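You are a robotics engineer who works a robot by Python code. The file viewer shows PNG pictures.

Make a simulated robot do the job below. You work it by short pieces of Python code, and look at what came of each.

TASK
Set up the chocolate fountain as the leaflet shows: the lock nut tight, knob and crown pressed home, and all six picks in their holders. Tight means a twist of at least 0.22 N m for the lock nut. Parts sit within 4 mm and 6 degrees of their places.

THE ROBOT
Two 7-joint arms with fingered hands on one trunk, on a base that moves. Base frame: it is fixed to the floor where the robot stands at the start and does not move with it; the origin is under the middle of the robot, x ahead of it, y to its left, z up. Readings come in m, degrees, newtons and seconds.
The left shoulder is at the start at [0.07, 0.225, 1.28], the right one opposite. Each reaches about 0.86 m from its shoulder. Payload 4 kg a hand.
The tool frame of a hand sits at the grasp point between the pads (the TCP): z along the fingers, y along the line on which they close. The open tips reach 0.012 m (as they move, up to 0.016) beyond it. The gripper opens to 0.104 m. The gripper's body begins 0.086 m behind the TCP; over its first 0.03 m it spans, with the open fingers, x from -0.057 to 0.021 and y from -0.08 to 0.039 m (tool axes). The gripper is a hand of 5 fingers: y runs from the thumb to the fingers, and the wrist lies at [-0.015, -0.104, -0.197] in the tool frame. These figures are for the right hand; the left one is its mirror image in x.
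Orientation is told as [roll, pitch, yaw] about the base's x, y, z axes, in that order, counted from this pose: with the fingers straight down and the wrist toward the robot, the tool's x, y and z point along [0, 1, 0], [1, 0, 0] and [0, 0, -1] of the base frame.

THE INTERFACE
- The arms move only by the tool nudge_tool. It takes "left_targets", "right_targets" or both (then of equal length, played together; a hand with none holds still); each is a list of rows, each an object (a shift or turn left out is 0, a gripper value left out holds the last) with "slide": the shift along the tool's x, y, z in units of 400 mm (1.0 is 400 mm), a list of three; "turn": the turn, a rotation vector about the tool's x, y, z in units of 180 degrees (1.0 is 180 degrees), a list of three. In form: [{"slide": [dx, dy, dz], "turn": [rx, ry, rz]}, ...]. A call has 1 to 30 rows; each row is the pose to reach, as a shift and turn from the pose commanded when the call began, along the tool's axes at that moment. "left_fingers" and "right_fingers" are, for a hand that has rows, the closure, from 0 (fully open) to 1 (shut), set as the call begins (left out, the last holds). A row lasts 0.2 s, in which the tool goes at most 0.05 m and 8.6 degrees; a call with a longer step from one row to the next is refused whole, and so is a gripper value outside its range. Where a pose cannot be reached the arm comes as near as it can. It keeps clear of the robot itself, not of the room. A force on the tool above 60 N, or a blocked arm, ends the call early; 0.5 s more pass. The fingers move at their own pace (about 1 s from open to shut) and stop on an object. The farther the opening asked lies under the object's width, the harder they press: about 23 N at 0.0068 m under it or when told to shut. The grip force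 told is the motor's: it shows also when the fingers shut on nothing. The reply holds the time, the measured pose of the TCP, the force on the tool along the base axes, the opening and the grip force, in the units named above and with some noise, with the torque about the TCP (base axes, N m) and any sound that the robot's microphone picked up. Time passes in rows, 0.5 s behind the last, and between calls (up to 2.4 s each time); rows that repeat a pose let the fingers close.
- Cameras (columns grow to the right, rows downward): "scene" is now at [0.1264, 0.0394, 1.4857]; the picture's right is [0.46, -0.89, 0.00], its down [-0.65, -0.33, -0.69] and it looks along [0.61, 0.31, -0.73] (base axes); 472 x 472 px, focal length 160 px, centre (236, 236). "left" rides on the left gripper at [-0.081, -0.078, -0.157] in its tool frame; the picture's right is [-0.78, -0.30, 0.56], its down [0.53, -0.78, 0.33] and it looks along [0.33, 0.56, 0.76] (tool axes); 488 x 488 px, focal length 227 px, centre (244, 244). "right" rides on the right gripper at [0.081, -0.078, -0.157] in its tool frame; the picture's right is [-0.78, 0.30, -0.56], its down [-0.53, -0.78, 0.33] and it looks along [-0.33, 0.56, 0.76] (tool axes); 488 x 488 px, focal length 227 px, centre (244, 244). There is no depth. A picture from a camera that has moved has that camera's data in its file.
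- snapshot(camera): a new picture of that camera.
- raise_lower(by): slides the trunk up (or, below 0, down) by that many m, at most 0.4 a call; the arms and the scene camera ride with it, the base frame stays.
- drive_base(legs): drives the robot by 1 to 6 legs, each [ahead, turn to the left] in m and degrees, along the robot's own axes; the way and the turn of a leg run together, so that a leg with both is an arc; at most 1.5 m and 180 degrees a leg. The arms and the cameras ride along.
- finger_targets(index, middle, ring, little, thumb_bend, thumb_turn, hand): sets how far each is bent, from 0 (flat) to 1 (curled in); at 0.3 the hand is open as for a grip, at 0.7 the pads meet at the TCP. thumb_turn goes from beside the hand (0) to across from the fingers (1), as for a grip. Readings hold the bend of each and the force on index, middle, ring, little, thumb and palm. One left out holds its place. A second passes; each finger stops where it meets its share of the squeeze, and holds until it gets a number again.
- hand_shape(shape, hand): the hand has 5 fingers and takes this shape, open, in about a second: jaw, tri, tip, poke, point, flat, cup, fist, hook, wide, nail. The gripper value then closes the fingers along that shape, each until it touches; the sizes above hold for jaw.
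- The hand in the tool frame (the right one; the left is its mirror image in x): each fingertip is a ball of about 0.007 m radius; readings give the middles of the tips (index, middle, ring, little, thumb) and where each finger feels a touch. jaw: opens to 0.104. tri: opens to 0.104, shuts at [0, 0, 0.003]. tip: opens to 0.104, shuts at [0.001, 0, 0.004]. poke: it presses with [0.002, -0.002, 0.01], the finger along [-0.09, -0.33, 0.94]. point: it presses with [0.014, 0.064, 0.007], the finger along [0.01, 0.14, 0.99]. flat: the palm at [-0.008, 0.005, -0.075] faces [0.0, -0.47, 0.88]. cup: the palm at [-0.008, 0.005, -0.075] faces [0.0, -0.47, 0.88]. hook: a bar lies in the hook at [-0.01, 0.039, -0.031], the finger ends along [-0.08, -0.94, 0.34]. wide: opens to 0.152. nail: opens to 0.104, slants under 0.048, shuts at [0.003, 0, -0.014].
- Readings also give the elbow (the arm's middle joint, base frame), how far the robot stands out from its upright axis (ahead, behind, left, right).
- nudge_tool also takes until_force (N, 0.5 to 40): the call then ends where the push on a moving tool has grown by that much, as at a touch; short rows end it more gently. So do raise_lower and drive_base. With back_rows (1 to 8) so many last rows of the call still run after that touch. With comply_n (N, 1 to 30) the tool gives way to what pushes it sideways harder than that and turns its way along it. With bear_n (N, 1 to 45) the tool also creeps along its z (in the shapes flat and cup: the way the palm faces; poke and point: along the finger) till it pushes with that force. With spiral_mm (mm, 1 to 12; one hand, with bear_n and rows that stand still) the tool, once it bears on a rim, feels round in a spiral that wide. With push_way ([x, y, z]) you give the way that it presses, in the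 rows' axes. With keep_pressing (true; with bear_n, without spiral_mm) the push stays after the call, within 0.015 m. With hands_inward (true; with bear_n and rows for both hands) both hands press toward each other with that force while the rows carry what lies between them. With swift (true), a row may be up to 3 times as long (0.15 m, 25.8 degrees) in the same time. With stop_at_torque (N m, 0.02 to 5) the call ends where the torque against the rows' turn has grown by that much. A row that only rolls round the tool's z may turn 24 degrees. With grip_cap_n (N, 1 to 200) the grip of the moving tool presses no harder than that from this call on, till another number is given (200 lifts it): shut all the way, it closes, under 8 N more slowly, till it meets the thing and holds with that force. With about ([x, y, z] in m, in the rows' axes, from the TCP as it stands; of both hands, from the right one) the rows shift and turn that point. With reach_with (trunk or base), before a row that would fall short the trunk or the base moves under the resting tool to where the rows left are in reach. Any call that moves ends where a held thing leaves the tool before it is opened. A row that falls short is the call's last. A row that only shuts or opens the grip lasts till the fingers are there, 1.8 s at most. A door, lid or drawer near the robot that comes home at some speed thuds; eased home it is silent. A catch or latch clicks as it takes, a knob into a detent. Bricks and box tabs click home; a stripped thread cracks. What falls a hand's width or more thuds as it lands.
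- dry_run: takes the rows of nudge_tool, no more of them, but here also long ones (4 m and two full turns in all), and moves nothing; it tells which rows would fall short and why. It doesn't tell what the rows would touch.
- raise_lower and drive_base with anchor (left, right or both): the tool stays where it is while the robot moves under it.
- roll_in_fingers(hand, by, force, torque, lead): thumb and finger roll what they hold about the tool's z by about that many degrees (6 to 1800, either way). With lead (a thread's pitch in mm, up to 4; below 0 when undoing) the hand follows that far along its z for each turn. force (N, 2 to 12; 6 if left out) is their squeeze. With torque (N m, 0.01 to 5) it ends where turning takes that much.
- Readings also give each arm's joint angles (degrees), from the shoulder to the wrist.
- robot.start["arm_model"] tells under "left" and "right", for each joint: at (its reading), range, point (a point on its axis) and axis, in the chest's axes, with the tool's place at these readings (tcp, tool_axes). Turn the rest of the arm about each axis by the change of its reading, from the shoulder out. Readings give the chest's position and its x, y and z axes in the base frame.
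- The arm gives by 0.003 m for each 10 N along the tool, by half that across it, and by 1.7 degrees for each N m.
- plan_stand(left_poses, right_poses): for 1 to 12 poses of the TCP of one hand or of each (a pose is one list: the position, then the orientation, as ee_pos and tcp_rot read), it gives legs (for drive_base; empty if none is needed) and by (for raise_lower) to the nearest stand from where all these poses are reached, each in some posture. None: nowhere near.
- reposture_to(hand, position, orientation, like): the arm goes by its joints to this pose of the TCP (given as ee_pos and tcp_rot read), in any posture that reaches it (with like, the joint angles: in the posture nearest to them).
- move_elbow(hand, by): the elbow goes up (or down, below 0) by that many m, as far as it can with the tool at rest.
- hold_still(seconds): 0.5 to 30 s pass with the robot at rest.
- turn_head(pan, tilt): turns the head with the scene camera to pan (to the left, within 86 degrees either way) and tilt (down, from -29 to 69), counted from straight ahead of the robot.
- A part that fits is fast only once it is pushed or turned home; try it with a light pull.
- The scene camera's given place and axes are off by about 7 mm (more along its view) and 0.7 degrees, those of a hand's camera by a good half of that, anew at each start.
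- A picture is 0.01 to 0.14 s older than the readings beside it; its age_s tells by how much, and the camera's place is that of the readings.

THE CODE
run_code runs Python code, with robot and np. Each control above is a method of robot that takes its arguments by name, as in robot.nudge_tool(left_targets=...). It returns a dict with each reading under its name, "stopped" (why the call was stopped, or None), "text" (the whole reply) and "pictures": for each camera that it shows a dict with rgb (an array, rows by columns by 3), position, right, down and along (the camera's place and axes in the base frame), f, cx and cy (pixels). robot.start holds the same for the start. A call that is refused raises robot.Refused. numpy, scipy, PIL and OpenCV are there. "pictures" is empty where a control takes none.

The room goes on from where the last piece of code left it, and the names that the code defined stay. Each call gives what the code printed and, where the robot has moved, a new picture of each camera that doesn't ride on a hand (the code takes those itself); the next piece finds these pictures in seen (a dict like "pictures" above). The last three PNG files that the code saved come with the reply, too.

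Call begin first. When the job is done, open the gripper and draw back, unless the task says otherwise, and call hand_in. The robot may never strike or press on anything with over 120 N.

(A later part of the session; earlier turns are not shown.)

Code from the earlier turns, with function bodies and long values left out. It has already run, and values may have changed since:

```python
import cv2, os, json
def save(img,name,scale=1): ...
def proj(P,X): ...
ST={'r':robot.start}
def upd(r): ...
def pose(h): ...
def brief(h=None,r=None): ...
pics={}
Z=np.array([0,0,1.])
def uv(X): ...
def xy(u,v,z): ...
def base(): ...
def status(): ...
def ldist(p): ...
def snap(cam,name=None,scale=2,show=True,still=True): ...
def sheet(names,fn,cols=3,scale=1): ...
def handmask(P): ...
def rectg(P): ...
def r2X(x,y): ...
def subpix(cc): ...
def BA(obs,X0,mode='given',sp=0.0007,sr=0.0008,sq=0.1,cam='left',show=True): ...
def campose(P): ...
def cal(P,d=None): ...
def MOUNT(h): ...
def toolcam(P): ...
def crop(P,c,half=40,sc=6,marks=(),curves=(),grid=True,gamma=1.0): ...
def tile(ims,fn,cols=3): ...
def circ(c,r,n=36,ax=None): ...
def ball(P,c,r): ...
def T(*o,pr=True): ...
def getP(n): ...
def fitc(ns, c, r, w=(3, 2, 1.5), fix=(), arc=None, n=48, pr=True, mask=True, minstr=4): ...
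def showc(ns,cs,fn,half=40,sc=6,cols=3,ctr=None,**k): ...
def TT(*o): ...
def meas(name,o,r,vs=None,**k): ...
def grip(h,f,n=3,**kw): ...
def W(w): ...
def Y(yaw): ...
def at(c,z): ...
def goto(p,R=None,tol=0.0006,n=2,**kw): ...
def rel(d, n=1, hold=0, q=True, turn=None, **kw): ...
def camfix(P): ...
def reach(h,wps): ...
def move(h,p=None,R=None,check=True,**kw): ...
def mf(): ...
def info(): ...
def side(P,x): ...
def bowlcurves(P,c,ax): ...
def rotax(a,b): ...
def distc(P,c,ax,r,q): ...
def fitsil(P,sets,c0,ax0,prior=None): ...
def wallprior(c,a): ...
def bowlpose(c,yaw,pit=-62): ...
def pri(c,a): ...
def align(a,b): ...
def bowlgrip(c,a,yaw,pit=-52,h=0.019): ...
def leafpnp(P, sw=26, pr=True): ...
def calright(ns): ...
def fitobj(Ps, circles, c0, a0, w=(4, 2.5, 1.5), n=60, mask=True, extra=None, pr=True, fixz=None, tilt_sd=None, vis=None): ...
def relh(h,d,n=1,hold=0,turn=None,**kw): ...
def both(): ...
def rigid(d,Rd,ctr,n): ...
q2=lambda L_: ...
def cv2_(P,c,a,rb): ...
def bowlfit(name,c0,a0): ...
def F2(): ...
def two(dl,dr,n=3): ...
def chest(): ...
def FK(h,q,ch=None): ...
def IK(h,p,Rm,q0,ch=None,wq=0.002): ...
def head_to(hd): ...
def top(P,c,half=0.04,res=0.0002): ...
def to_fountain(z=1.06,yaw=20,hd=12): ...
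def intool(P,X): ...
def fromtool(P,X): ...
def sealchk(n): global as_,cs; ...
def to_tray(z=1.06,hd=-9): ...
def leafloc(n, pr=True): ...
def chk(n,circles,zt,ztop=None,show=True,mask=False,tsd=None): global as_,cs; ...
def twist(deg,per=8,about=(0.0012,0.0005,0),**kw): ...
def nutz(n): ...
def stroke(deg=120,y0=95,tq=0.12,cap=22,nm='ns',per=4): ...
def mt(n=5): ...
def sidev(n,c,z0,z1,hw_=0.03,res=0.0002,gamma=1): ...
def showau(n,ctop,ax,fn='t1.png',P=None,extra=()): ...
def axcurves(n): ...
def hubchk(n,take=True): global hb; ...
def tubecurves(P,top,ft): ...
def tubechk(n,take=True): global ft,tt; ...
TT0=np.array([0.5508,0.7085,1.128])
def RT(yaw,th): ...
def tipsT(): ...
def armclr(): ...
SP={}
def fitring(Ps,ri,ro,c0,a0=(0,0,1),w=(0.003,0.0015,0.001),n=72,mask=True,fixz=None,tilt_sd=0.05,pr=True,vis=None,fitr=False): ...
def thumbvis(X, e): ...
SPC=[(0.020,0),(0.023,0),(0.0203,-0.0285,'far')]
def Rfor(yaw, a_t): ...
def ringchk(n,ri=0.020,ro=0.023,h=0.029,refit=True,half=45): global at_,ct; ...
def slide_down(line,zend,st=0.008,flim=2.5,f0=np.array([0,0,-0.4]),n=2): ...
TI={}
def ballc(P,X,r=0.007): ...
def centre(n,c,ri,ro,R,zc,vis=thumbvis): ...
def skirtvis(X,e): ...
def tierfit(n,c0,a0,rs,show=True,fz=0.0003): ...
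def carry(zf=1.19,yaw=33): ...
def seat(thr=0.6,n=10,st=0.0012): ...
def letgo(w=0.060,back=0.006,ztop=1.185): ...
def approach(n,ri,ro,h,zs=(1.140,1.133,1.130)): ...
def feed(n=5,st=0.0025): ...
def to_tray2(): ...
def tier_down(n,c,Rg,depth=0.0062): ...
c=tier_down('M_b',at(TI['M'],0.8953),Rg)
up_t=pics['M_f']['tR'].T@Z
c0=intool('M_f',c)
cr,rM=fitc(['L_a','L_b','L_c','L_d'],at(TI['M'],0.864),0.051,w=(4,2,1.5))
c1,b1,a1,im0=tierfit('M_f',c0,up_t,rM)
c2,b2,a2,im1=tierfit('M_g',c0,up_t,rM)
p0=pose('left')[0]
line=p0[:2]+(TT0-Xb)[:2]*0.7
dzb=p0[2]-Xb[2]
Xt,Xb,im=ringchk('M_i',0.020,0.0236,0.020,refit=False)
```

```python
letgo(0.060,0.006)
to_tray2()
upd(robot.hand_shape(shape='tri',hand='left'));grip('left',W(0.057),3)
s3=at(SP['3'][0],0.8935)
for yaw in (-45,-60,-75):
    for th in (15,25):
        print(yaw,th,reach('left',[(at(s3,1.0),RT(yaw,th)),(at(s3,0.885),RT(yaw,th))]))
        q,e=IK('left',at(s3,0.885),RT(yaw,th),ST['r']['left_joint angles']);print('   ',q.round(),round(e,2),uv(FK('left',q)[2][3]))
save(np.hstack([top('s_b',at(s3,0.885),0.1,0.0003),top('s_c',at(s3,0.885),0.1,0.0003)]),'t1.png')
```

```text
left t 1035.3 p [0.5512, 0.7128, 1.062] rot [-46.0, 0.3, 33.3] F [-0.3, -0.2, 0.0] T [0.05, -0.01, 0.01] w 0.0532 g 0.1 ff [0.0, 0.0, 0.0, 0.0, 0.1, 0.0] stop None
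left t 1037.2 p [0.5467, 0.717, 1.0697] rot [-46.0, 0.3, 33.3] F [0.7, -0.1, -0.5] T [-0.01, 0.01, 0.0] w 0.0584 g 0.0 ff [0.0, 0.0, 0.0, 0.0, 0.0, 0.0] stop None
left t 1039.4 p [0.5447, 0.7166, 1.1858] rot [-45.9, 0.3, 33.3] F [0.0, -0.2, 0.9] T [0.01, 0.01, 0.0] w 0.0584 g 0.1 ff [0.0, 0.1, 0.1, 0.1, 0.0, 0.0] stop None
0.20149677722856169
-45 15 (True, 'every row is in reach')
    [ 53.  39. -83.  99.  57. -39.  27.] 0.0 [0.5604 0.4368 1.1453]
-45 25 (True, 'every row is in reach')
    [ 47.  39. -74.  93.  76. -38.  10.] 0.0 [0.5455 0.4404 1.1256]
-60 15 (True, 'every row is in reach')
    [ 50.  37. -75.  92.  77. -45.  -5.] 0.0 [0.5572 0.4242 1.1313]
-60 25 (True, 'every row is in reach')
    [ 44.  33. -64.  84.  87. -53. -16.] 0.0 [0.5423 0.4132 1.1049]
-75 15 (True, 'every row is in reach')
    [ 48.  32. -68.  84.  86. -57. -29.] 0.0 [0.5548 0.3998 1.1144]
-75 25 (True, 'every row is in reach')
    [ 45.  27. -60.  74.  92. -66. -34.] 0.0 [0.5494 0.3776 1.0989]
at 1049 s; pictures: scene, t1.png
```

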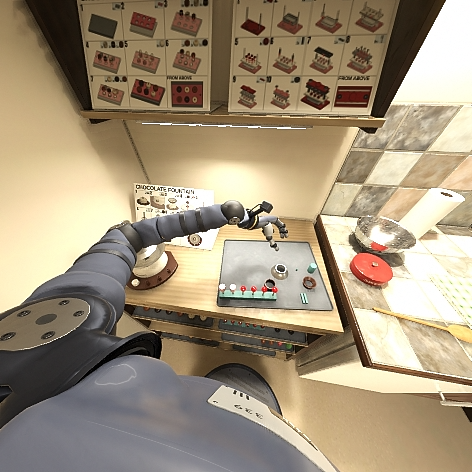

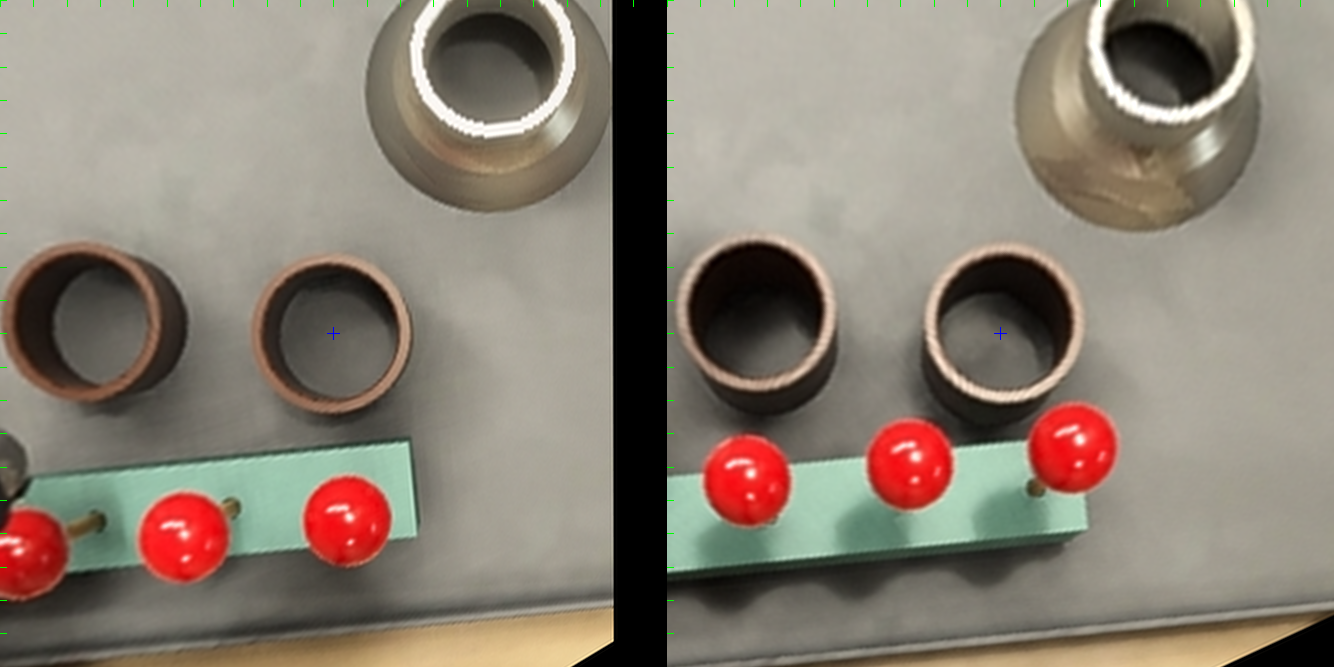

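```python
CT=np.array([0.002,0.0005,0.0035])
Rg=RT(-65,17);pg=at(s3,0.8825)-Rg@CT
move('left',pg+[0.01,0,0.14],Rg,q=True,step=0.03);print(armclr())
goto(pg+[0,0,0.07],Rg);status();print(armclr())
snap('left','s_q',show=False)
r=move('left',pg+[0,0,0.02],Rg,step=0.005,until_force=2.5)
c,d=centre('s_r',s3,0.020,0.023,Rg,0)
tile([cv2.resize(pics[n]['rgb'],None,fx=1.8,fy=1.8,interpolation=cv2.INTER_CUBIC) for n in ['s_q','s_r']],'t1.png',2)
```

```text
0.18908147329614444
base uv [0.1709 0.1187] head -4.8 chest z 1.3066 stop None
  left uv [0.6468 0.0227 0.9549] rot [-17.3, -0.2, -65.2] elbow [0.573  0.4266 1.1592] q [56.5, 38.1, -73.1, 95.6, 86.1, -52.6, -8.3]
  right uv [ 0.3034 -0.3967  1.237 ] rot [-0.4, -0.4, -17.9] elbow [-0.0944 -0.2873  1.4005] q [68.9, 136.6, -50.7, 136.9, 104.3, -59.9, 22.6]
0.19169944510402895
left t 1057.5 p [0.6271, 0.1536, 0.9072] rot [-16.8, -0.3, -65.2] F [0.1, 0.3, 1.3] T [0.01, 0.01, -0.01] w 0.0575 g 0.0 ff [0.1, 0.1, 0.1, 0.0, 0.0, 0.1] stop None
miss [  2.4  -1.2 -10. ] pinch z 0.9031
at 1058 s; pictures: scene, t1.png
```

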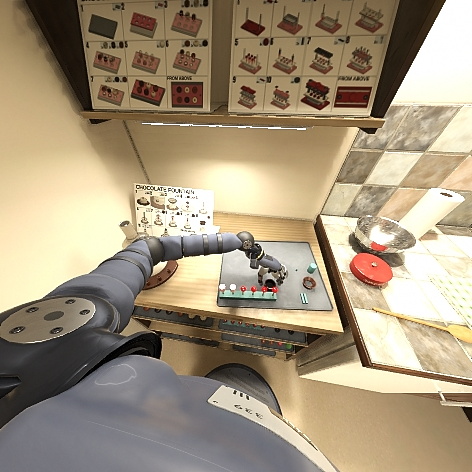

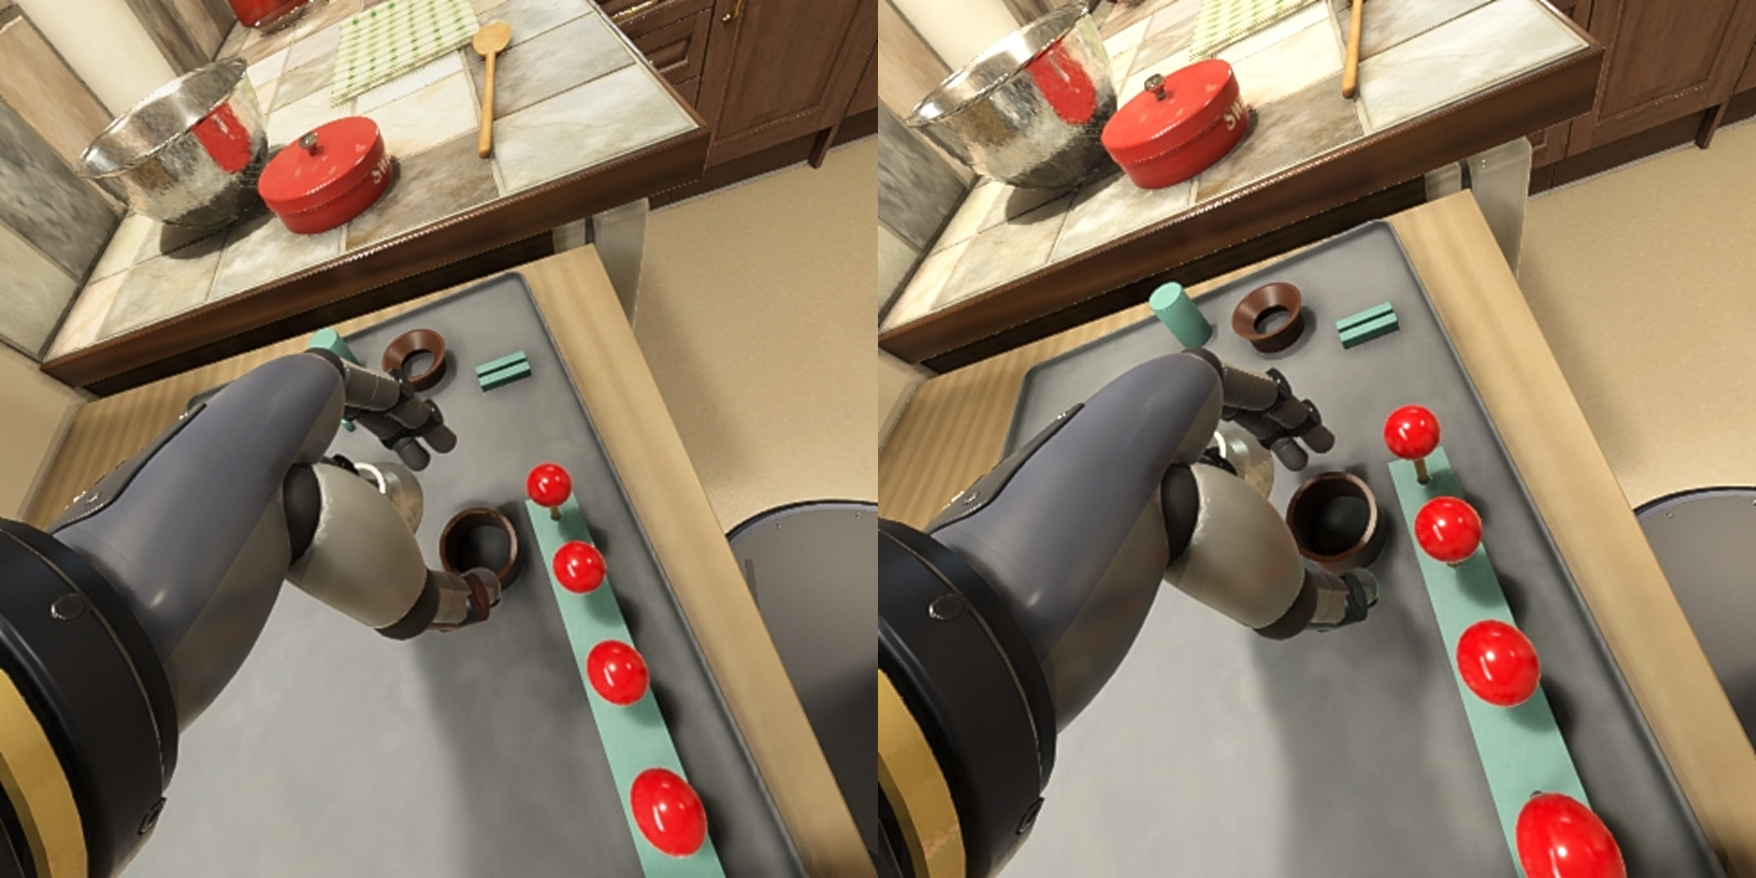

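```python
rel([d[0],d[1],-0.011],4,1,q=False)
c,d=centre('s_r',c,0.020,0.023,Rg,0)
rel([d[0]*0.8,d[1]*0.8,-(0.0105-d[2])],3,1,q=False)
c,d=centre('s_r',c,0.020,0.023,Rg,0)
if np.linalg.norm(d[:2])>0.001:
    rel([d[0]*0.7,d[1]*0.7,0],1,1);c,d=centre('s_r',c,0.020,0.023,Rg,0)
grip('left',W(0.036),6,grip_cap_n=8);brief('left')
up_t=pose('left')[1].T@Z;c0=CT+up_t*d[2]
rel([0,0,0.02],4,0);rel([0.004,0,0.08],8,1,q=False)
snap('left','s_s',show=False);Pt=toolcam(pics['s_s'])
ct,at_=fitring([Pt],0.020,0.023,c0,up_t,fixz=(c0,0.0005),mask=False,vis=thumbvis,tilt_sd=3)
ct,at_=fitobj([Pt],SPC,ct,at_,w=(2,1.5,1.2),mask=False,vis=thumbvis,tilt_sd=5)
print('theta',np.degrees(np.arctan2(-at_[0],-at_[2])),'side',np.degrees(at_[1]))
save(crop(Pt,(250,280),45,9,curves=[proj(Pt,circ(ct,0.023,36,at_)),proj(Pt,circ(ct-at_*0.0285,0.0203,36,at_))],gamma=0.6),'t1.png')
```

```text
left t 1059.2 p [0.6298, 0.1543, 0.897] rot [-16.8, -0.4, -65.2] F [0.6, 0.1, 0.5] T [0.01, 0.01, 0.05] w 0.0575 g 0.1 ff [0.0, 0.0, 0.1, 0.1, 0.0, 0.0] stop None
miss [-0.4 -1.2 -0.2] pinch z 0.8931
left t 1060.6 p [0.6284, 0.1514, 0.8854] rot [-16.8, -0.4, -65.2] F [-1.0, -0.4, -0.3] T [0.0, -0.01, 0.01] w 0.0575 g 0.0 ff [0.0, 0.0, 0.0, 0.0, 0.0, 0.0] stop None
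miss [ 0.8  1.1 10.7] pinch z 0.8818
miss [ 0.2 -0.3 11.5] pinch z 0.8809
left t 1064.3 p [0.6294, 0.1534, 0.8851] rot [-16.8, -0.4, -65.2] F [-0.5, 0.4, 0.4] T [0.02, 0.0, 0.02] w 0.0396 g 8.2 ff [4.0, 3.9, 0.0, 0.0, 7.9, 0.1] stop None
left t 1067.4 p [0.6344, 0.1518, 0.9853] rot [-16.7, -0.4, -65.2] F [0.5, 0.0, -0.7] T [-0.02, 0.0, -0.01] w 0.0395 g 7.6 ff [4.0, 3.8, 0.0, 0.0, 7.9, 0.0] stop None
c [-0.0014 -0.0003 -0.0076] a [-0.2753 -0.0177 -0.9612] rm 0.0215 n 62 med 0.12
c [-0.0014 -0.0002 -0.0076] a [-0.2767 -0.0065 -0.9609] n 122 med 0.15
theta 16.065445703287086 side -0.3736762010957671
at 1068 s; pictures: scene, t1.png
```

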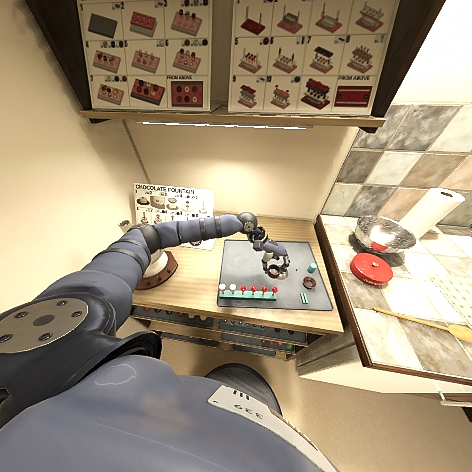

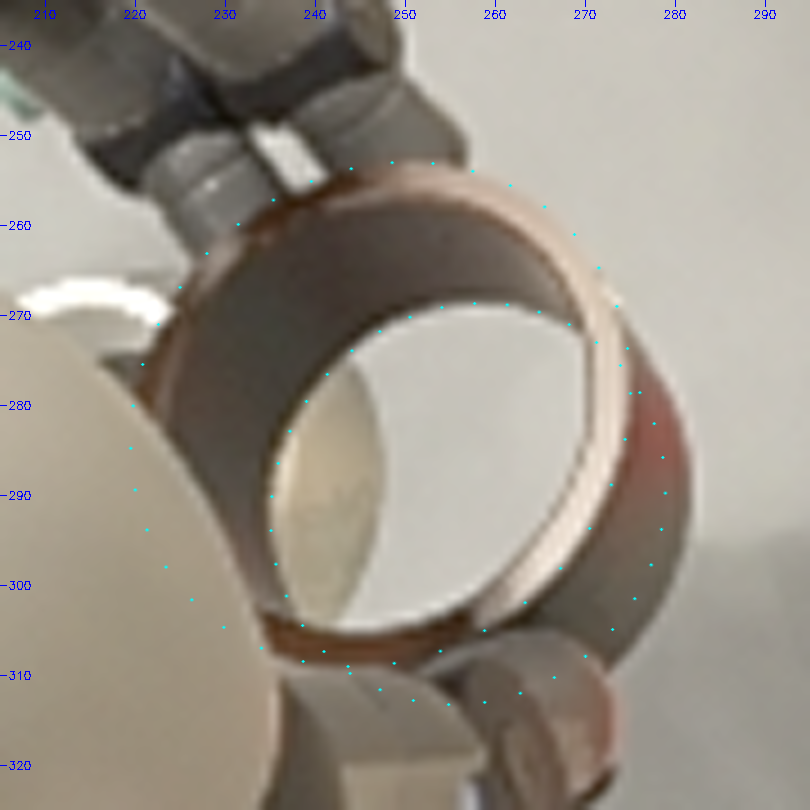

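```python
move('left',xy(0.74,0.0,1.07),Rfor(-10,at_),q=True,step=0.02)
head_to(12)
upd(robot.raise_lower(by=0.08));status();print(armclr())
move('left',xy(0.72,0.28,1.19),Rfor(15,at_),q=True,step=0.025)
Rf=Rfor(22,at_)
goto(at(TT0,1.128+0.029+0.025)-Rf@ct,Rf,step=0.025);status()
Xb=approach('s_t',0.020,0.023,0.029,zs=(1.141,1.134,1.131));print(mf())
```

```text
base uv [0.1696 0.1182] head 11.8 chest z 1.3845 stop None
  left uv [0.748  0.1712 1.1491] rot [-15.6, 0.6, 6.8] elbow [0.5037 0.5127 1.2832] q [67.8, 34.3, -70.2, 103.5, 48.2, -70.4, 67.0]
  right uv [ 0.4445 -0.3379  1.3177] rot [-0.5, -0.3, -1.0] elbow [ 0.0301 -0.3457  1.4786] q [68.8, 136.5, -50.5, 136.8, 104.4, -60.0, 22.6]
0.23870805395856537
base uv [0.1697 0.1181] head 11.8 chest z 1.384 stop None
  left uv [0.6809 0.5851 1.1758] rot [-16.4, 0.3, 22.2] elbow [0.2598 0.6718 1.3809] q [54.5, 89.5, -58.3, 100.4, 88.3, -46.7, 27.2]
  right uv [ 0.4445 -0.3367  1.3186] rot [-0.5, -0.3, -1.0] elbow [ 0.0295 -0.345   1.4806] q [68.8, 136.5, -50.2, 136.6, 104.6, -60.2, 22.6]
top in tool [-0.0014 -0.0004 -0.0076] top-tube [-0.5  0.7 54.5] bottom-tube [-0.4  0.6 25.5] zbot 1.1535
top in tool [-0.0014 -0.0006 -0.0076] top-tube [ 0.  -0.1 42.2] bottom-tube [ 0.1 -0.3 13.2] zbot 1.1412
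top in tool [-0.0016 -0.001  -0.0075] top-tube [ 0.7 -1.2 33.9] bottom-tube [ 0.7 -1.3  4.9] zbot 1.1329
top in tool [-0.0016 -0.0009 -0.0075] top-tube [-0.1  0.9 32.1] bottom-tube [-0.   0.8  3.1] zbot 1.1311
[-0.02 -0.21 -0.39]
at 1084 s; pictures: scene, t1.png
```

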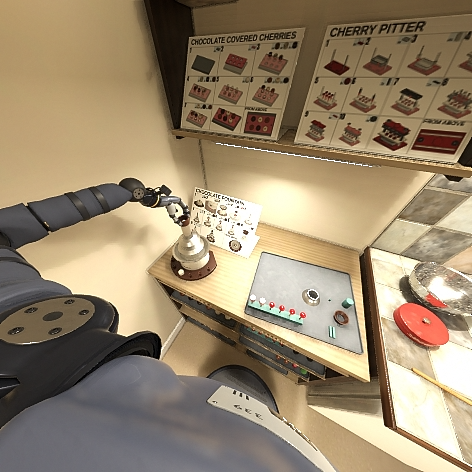

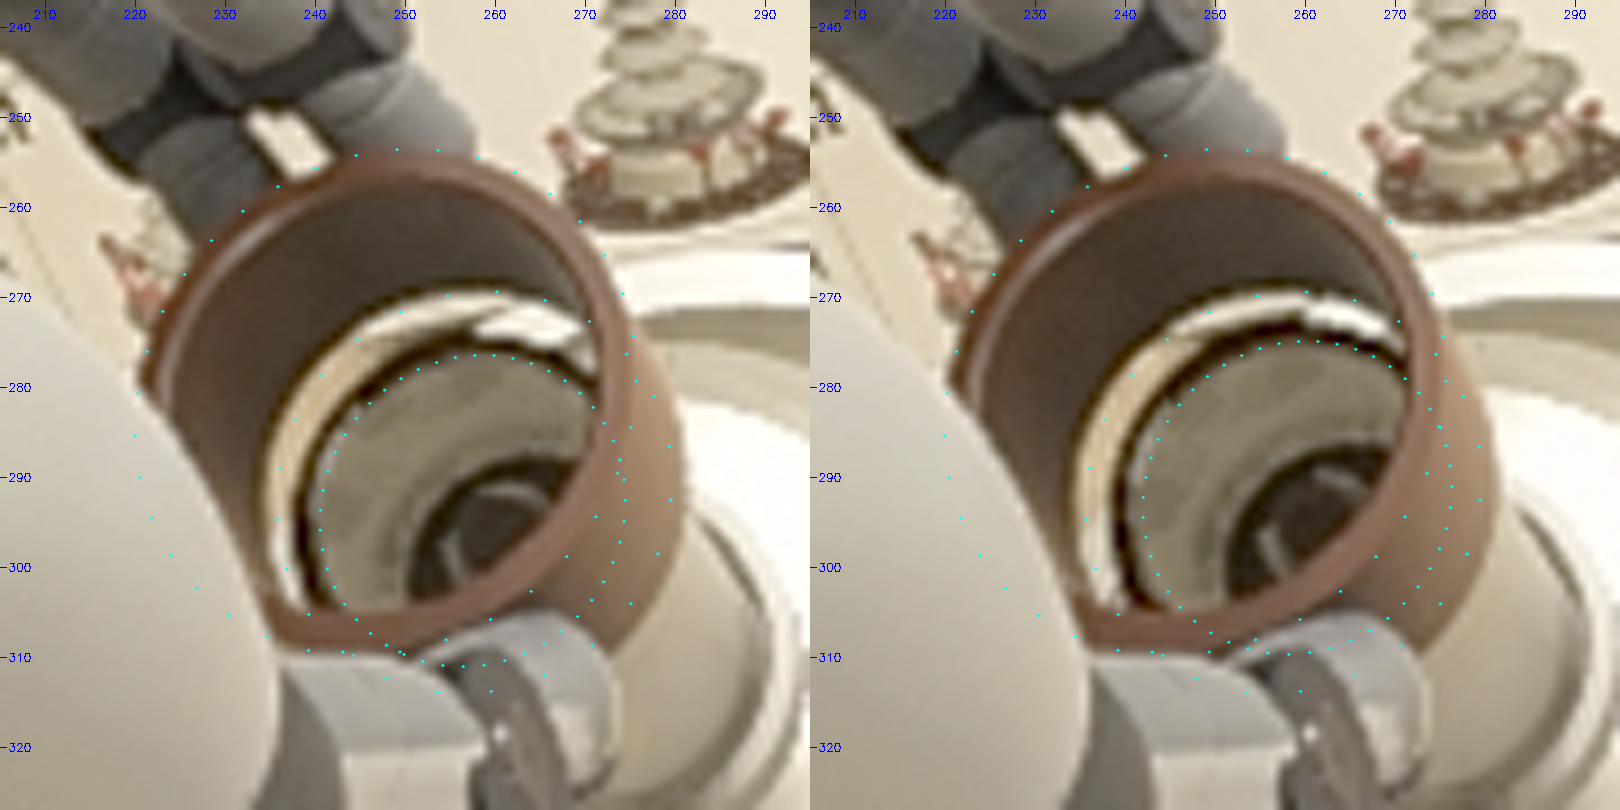

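```python
p0=pose('left')[0];line=p0[:2]+[0,-0.0008];dzb=p0[2]-Xb[2]
rel([0,-0.0007,-0.0015],1,1)
if feed():
    if slide_down(line,1.067+dzb+0.005,st=0.008): seat()
Xt,Xb,im=ringchk('s_t',refit=False);save(pics['s_t']['rgb'],'t1.png',2)
```

```text
[-0.33 -0.01  0.  ]
[0.5507 0.7083 1.1488] [ 0.24  0.11 -0.37] 0.0391
[0.5515 0.7072 1.1443] [ 0.03  0.24 -0.24] 0.0391
[0.5521 0.7085 1.1448] [-0.24  0.16 -0.29] 0.0391
[0.549  0.7077 1.1417] [0.31 0.32 0.17] 0.0391
[0.5511 0.7083 1.1393] [ 0.3   0.52 -0.31] 0.0391
[0.5505 0.7093 1.1296] [ 0.02  0.26 -0.51] [4.4, 3.7, 0.1, 0.0, 7.3, 0.0] 
[0.5518 0.7078 1.1213] [-0.46 -0.2   0.05] [4.2, 3.6, 0.0, 0.0, 7.3, 0.0] 
[0.5526 0.7075 1.115 ] [-0.42  0.22 -0.16] [4.0, 3.9, 0.1, 0.1, 7.4, 0.0] 
[0.5514 0.7078 1.1069] [-0.21  0.31 -0.45] [4.1, 4.0, 0.0, 0.0, 7.4, 0.1] 
[0.5512 0.7069 1.0993] [-0.01  0.05 -0.27] [4.3, 3.9, 0.0, 0.0, 7.4, 0.0] 
[0.5516 0.7086 1.0932] [ 0.01  0.47 -0.14] [4.2, 3.6, 0.0, 0.0, 7.2, 0.0] 
[0.5528 0.7098 1.0926] [-0.31  0.   -0.17]
[0.5516 0.7086 1.0913] [ 0.07  0.08 -0.38]
[0.5515 0.7075 1.0897] [-0.39  0.24  0.02]
[0.5517 0.7104 1.0891] [-0.4  -0.31 -0.41]
[0.5535 0.7097 1.0877] [ 0.28 -0.2   1.34]
top in tool [-0.0016 -0.0009 -0.0075] top-tube [  0.5   0.4 -32.4] bottom-tube [  0.6   0.3 -61.4] zbot 1.0666
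at 1101 s; pictures: scene, t1.png
```

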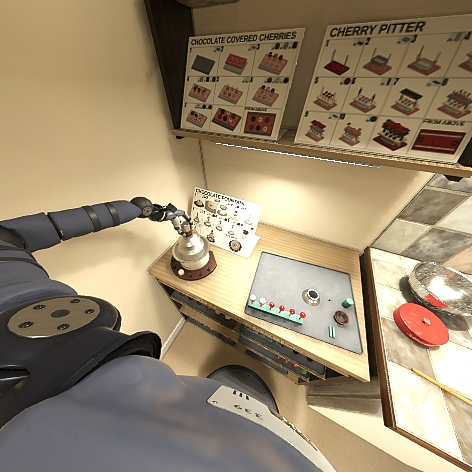

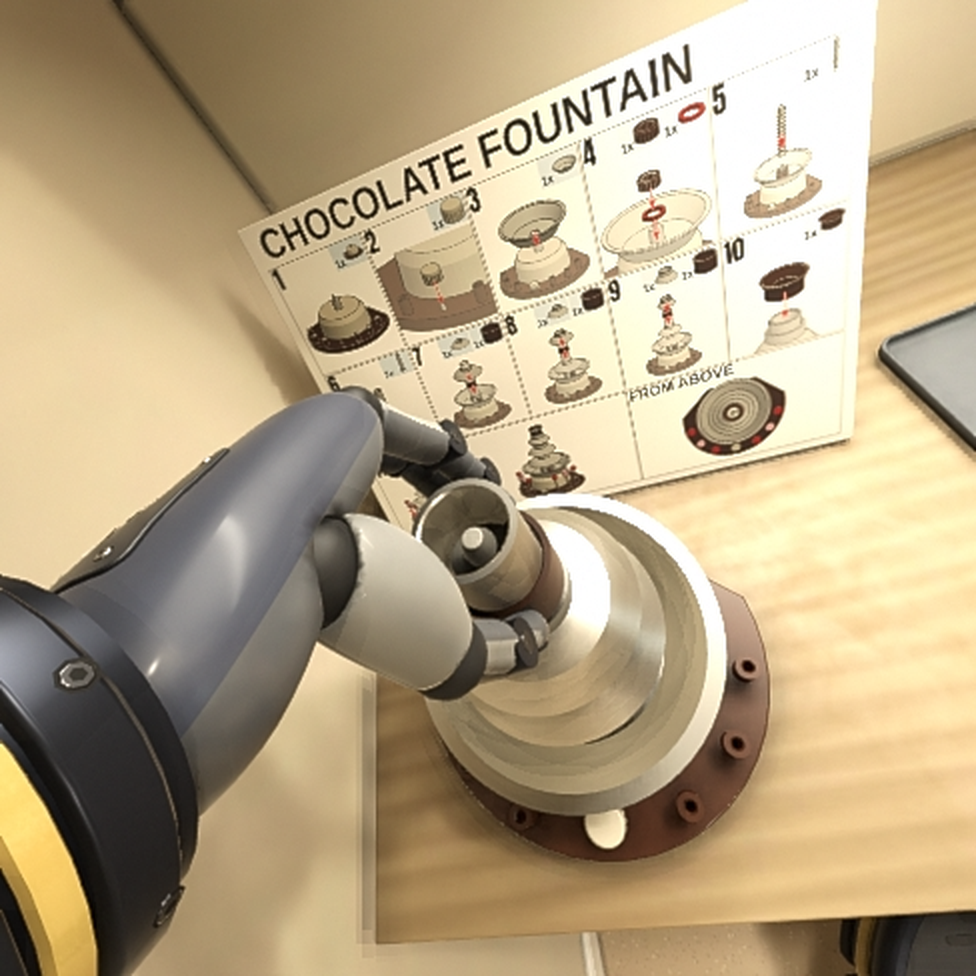

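```python
letgo(0.062,0.0,1.19)
def to_tray3():
    move('left',xy(0.72,0.28,1.19),RT(10,10),q=True,step=0.03)
    move('left',xy(0.72,0.18,1.15),RT(10,5),q=True,step=0.03)
    upd(robot.raise_lower(by=1.305-chest()[0][2]));print(armclr())
    head_to(-5)
to_tray3()
CT=np.array([0.0015,0.0005,0.0035])
Rg=Y(0);pg=at(TI['S'],0.8888)-Rg@CT
goto(pg+[0,0,0.04],Rg);status();print(armclr())
snap('left','S_a')
c=tier_down('S_b',at(TI['S'],0.895),Rg,depth=0.0065);brief('left')
```

```text
left t 1103.0 p [0.5535, 0.7098, 1.0872] rot [-16.3, 0.3, 22.1] F [0.2, -0.2, 0.7] T [0.01, 0.01, -0.04] w 0.0518 g 0.1 ff [0.0, 0.0, 0.0, 0.0, 0.1, 0.1] stop None
left t 1104.9 p [0.5519, 0.7089, 1.0961] rot [-16.3, 0.3, 22.1] F [1.0, -0.2, 0.2] T [-0.01, 0.01, -0.03] w 0.0611 g 0.1 ff [0.0, 0.1, 0.1, 0.0, 0.0, 0.0] stop None
left t 1106.7 p [0.5509, 0.7078, 1.1896] rot [-16.3, 0.3, 22.1] F [-0.9, -0.2, 0.0] T [0.02, -0.01, 0.0] w 0.0611 g 0.0 ff [0.1, 0.0, 0.1, 0.0, 0.1, 0.1] stop None
0.20302769281132096
base uv [0.1699 0.1164] head -5.2 chest z 1.3078 stop None
  left uv [ 0.7277 -0.024   0.9323] rot [-0.4, -0.1, -0.2] elbow [0.5881 0.3246 1.1471] q [59.7, 19.5, -81.5, 90.8, 25.3, -79.0, 79.0]
  right uv [ 0.3006 -0.3978  1.2406] rot [-0.5, -0.4, -18.0] elbow [-0.1016 -0.2888  1.4026] q [69.0, 136.6, -50.6, 136.8, 104.4, -60.0, 22.5]
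0.2800155750148048
miss [ -0.8   0.3 -32.5] pinch z 0.9280
left t 1119.4 p [0.7167, 0.1196, 0.9075] rot [0.3, -0.3, -0.1] F [0.7, 0.1, 0.0] T [0.01, 0.03, -0.01] w 0.0611 g 0.0 ff [0.1, 0.0, 0.0, 0.1, 0.0, 0.1] stop None
miss [ 0.8  0.4 -7.6] pinch z 0.9039
miss [0.7 0.7 0.3] pinch z 0.8965
left t 1121.9 p [0.72, 0.1205, 0.894] rot [0.3, -0.3, -0.1] F [0.6, -0.4, 0.5] T [0.02, 0.02, -0.01] w 0.0611 g 0.0 ff [0.0, 0.0, 0.1, 0.0, 0.0, 0.0] stop None
miss [-1.6 -0.6  7.3] pinch z 0.8895
miss [-1.  -0.3  6.5] pinch z 0.8900
left t 1123.5 p [0.7187, 0.1209, 0.8937] rot [0.3, -0.3, -0.1] F [0.0, 1.3, -0.6] T [-0.01, 0.01, -0.01] w 0.0611 g 0.0 ff [0.0, 0.0, 0.1, 0.0, 0.1, 0.0] stop None
at 1124 s; pictures: scene, S_a.png, t1.png
```

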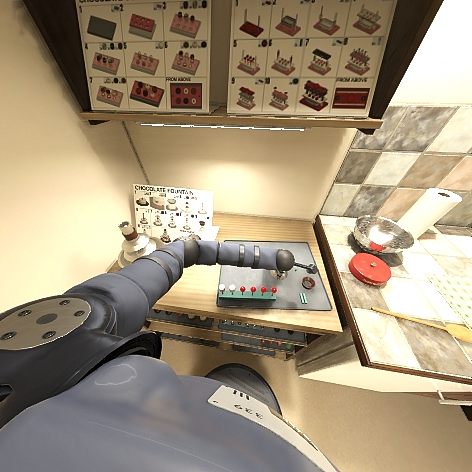

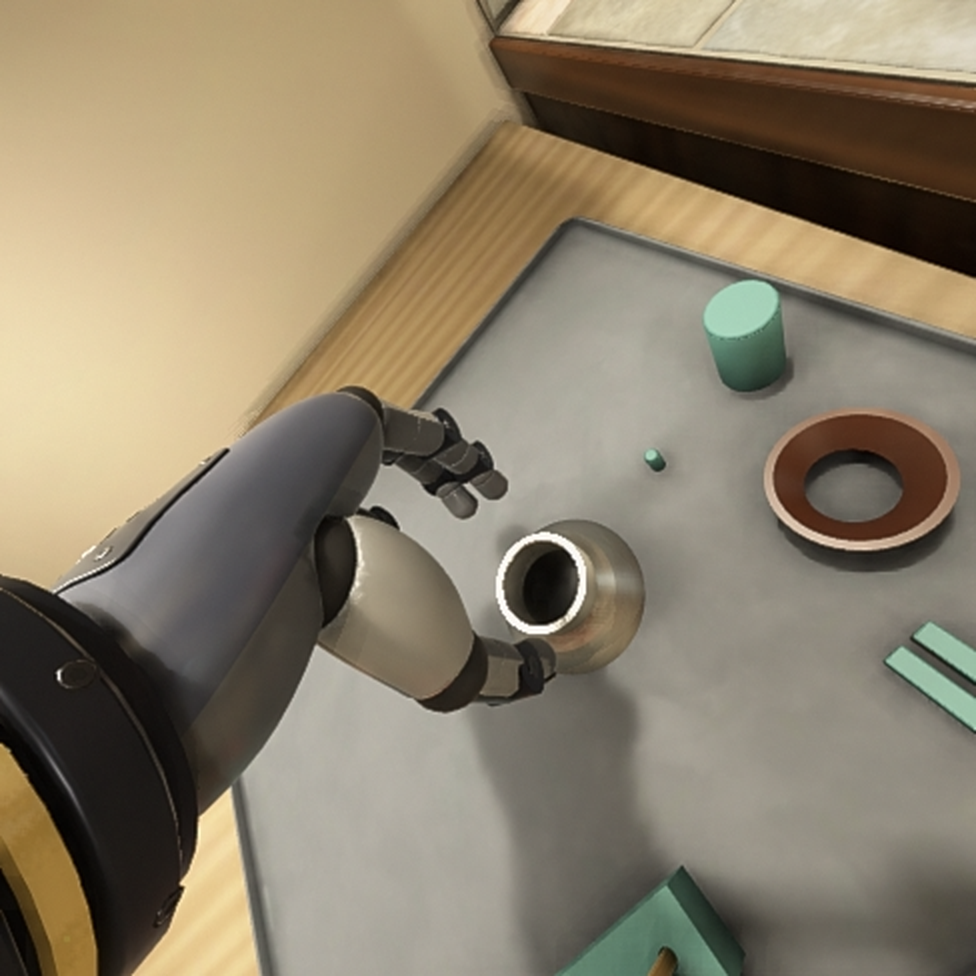

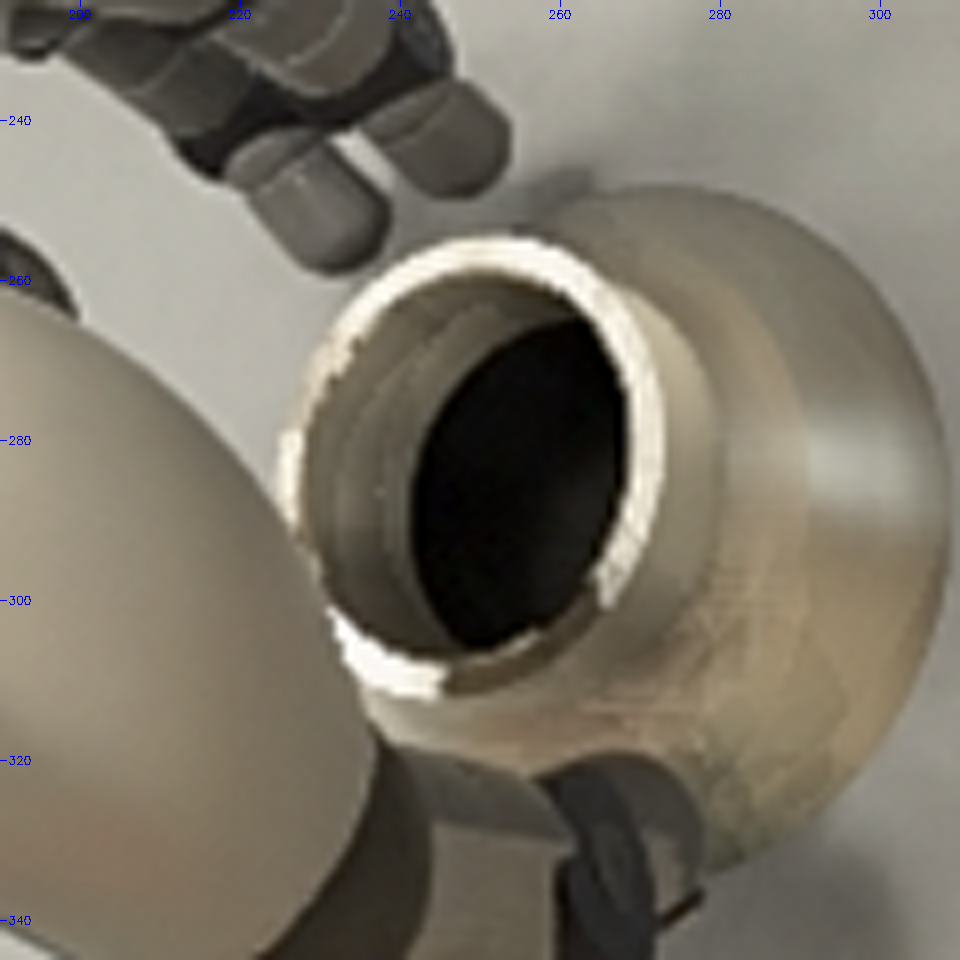

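```python
grip('left',W(0.036),6,grip_cap_n=8);brief('left')
snap('left','S_f',show=False)
up_t=pics['S_f']['tR'].T@Z;c0=intool('S_f',c)
rel([0,0,0.006],3,1);rel([0,0,0.04],5,1,q=False)
snap('left','S_g',show=False)
ims=[]
for n in ('S_f','S_g'):
    Pt=toolcam(pics[n]);ct,a=fitring([Pt],0.020,0.0236,c0,up_t,fixz=(c0,0.0003),mask=False,vis=thumbvis,tilt_sd=2)
    ims.append(crop(Pt,(260,290),55,8,curves=[proj(Pt,circ(ct,0.0236,36,up_t)),proj(Pt,circ(ct-up_t*0.031,0.040,48,up_t)),proj(Pt,circ(ct-up_t*0.02,0.0203,24,up_t))],gamma=0.8))
tile(ims,'t1.png',2);print(up_t)
```

```text
left t 1125.5 p [0.7187, 0.1209, 0.8935] rot [0.3, -0.3, -0.1] F [0.5, -0.3, -0.6] T [0.01, -0.02, -0.01] w 0.0412 g 7.8 ff [2.6, 4.3, 0.0, 0.1, 7.1, 0.1] stop None
left t 1128.3 p [0.7178, 0.1202, 0.9395] rot [0.3, -0.3, -0.1] F [0.7, 0.5, -1.2] T [0.01, -0.02, 0.0] w 0.0408 g 7.7 ff [2.6, 4.1, 0.0, 0.0, 6.8, 0.0] stop None
c [ 0.0016  0.0006 -0.0029] a [ 0.0037  0.0066 -1.    ] rm 0.0218 n 64 med 0.09
c [ 0.0019  0.0002 -0.0031] a [ 0.0235  0.0028 -0.9997] rm 0.0218 n 63 med 0.11
[ 0.0052  0.0052 -1.    ]
at 1129 s; pictures: scene, t1.png
```

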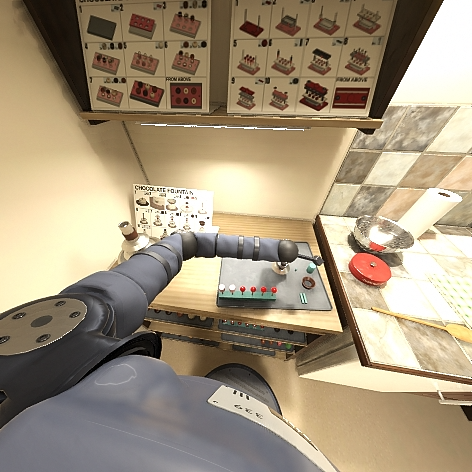

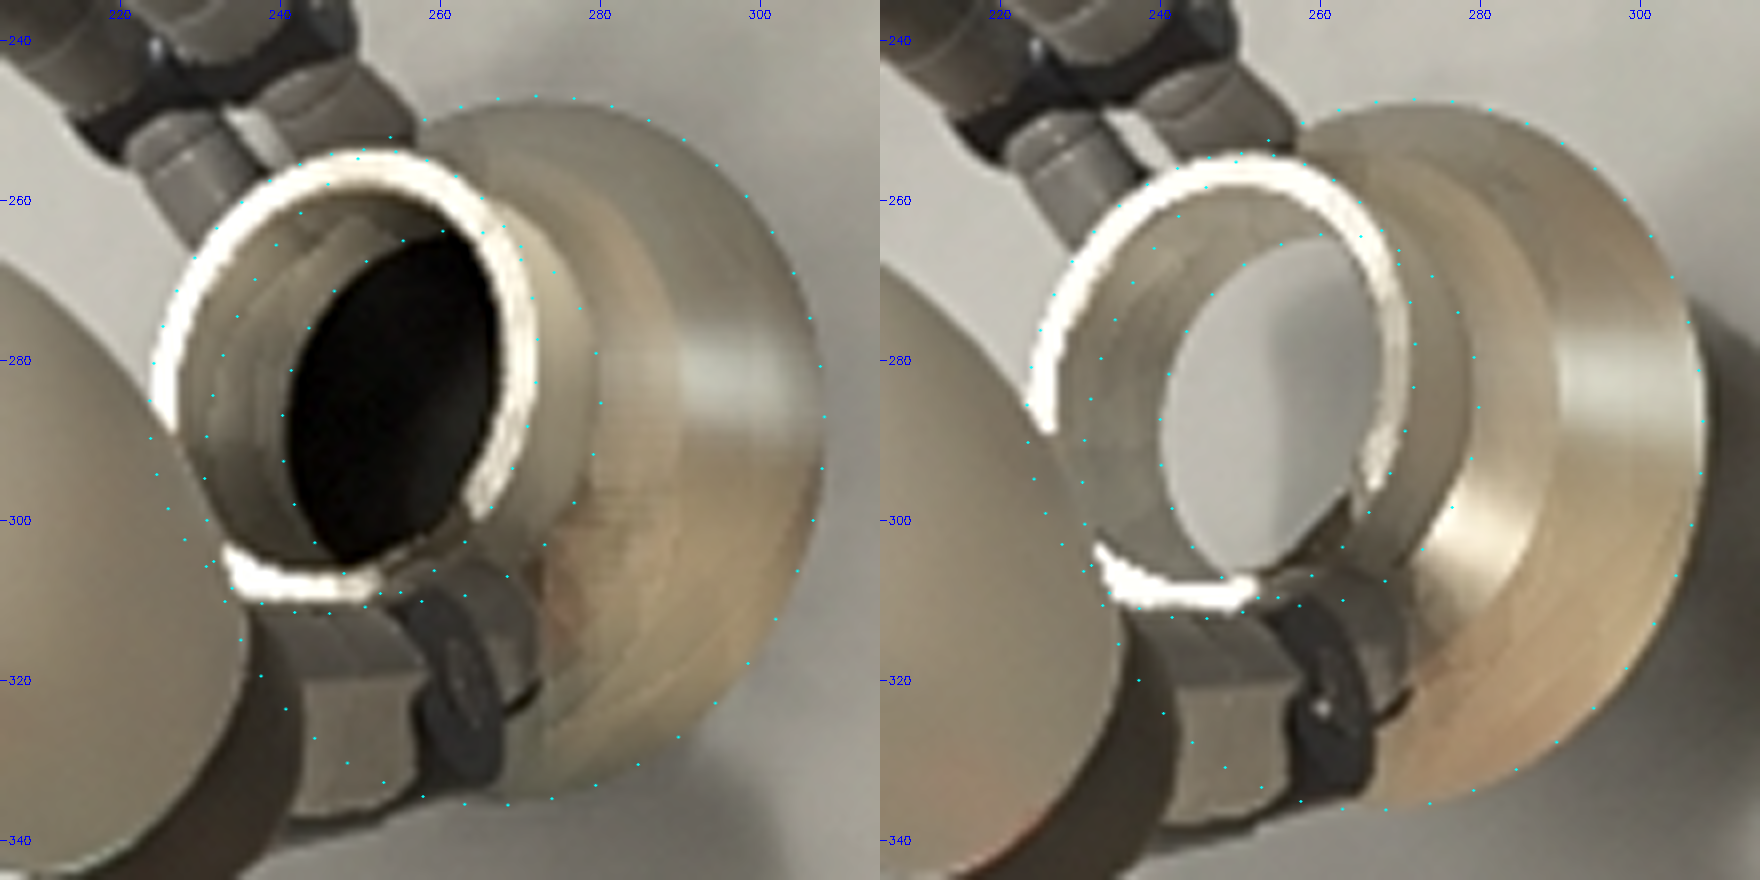

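```python
at_=np.array([0.012,0.004,-1.]);at_/=np.linalg.norm(at_)
def carry3(zf=1.195,yaw=20):
    move('left',at(pose('left')[0],1.01),q=True,step=0.015)
    move('left',xy(0.75,0.0,1.06),Rfor(-5,at_),q=True,step=0.02)
    head_to(12)
    upd(robot.raise_lower(by=0.11));print(armclr())
    move('left',xy(0.72,0.28,zf),Rfor(12,at_),q=True,step=0.025)
    Rf=Rfor(yaw,at_)
    goto(at(TT0,zf)-Rf@ct,Rf,step=0.025);status()
carry3()
Xb=approach('S_i',0.020,0.0236,0.020,zs=(1.142,1.134,1.131));print(mf(),ST['r']['left_width'])
```

```text
0.2626689351310212
base uv [0.1667 0.1164] head 11.4 chest z 1.4155 stop None
  left uv [0.68   0.5855 1.1917] rot [0.8, 0.0, 20.2] elbow [0.2785 0.671  1.4049] q [59.5, 86.2, -62.8, 106.8, 65.9, -56.2, 35.6]
  right uv [ 0.4428 -0.3374  1.3504] rot [-0.3, -0.3, -1.3] elbow [ 0.0318 -0.3461  1.5137] q [68.7, 136.6, -50.1, 136.6, 104.7, -60.2, 22.5]
top in tool [ 0.0025  0.0002 -0.0032] top-tube [-0.7  2.2 66.6] bottom-tube [-0.8  2.2 46.6] zbot 1.1746
top in tool [ 0.0017 -0.0001 -0.0032] top-tube [ 0.3  0.3 32.4] bottom-tube [ 0.2  0.3 12.4] zbot 1.1404
top in tool [ 0.0018 -0.0006 -0.0032] top-tube [ 0.5  0.  27.3] bottom-tube [0.4 0.  7.3] zbot 1.1353
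top in tool [ 0.0024 -0.0004 -0.0032] top-tube [-0.1  0.5 23.4] bottom-tube [-0.2  0.5  3.4] zbot 1.1314
[ 0.16 -0.09 -0.42] 0.04
at 1147 s; pictures: scene, t1.png
```

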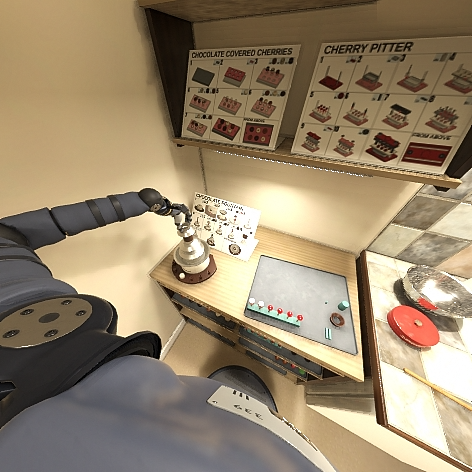

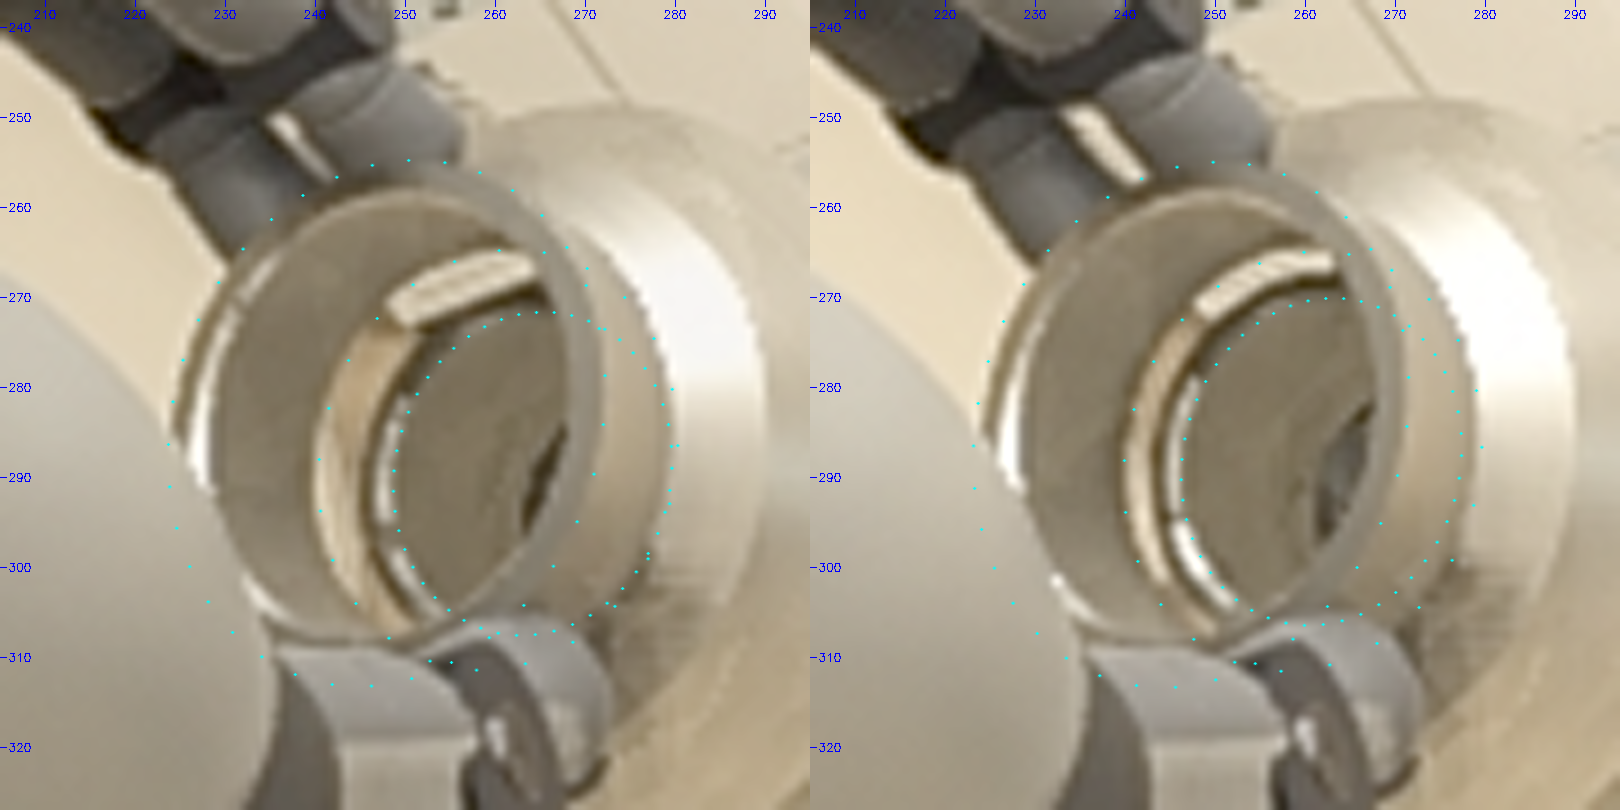

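```python
p0=pose('left')[0];line=p0[:2]+[0,-0.0004];dzb=p0[2]-Xb[2]
rel([0,-0.0003,-0.0015],1,1)
if feed():
    if slide_down(line,1.095+dzb+0.004,st=0.007): seat()
Xt,Xb,im=ringchk('S_i',0.020,0.0236,0.020);save(pics['S_i']['rgb'],'t1.png',2)
```

```text
[-0.2  -0.03 -0.35]
[0.5516 0.7069 1.1445] [-0.66 -0.65 -0.33] 0.0402
[0.5517 0.7078 1.1425] [ 0.44 -0.6  -0.39] 0.0402
[0.5523 0.7066 1.1395] [-0.06  0.01 -0.56] 0.0402
[0.5517 0.7074 1.1375] [-0.32  0.04 -0.69] 0.0402
[0.5507 0.7064 1.1346] [-0.04 -0.32 -0.54] 0.0402
[0.5524 0.7092 1.1274] [-0.47 -0.44 -0.8 ] [2.0, 2.7, 0.0, 0.1, 5.0, 0.0] 
[0.5518 0.7067 1.1217] [ 0.28  0.22 -0.31] [2.0, 2.9, 0.1, 0.0, 4.8, 0.1] 
[0.5532 0.7087 1.115 ] [-0.6  -0.14 -0.48] [1.9, 2.8, 0.1, 0.0, 5.0, 0.0] 
[0.5531 0.7086 1.1146] [-0.28 -0.26 -0.55]
[0.5523 0.7098 1.1141] [ 0.45 -0.79  1.61]
top in tool [ 0.0029 -0.     -0.0032] top-tube [  0.7   2.3 -12.3] bottom-tube [  0.7   2.4 -32.3] zbot 1.0957
at 1157 s; pictures: scene, t1.png
```

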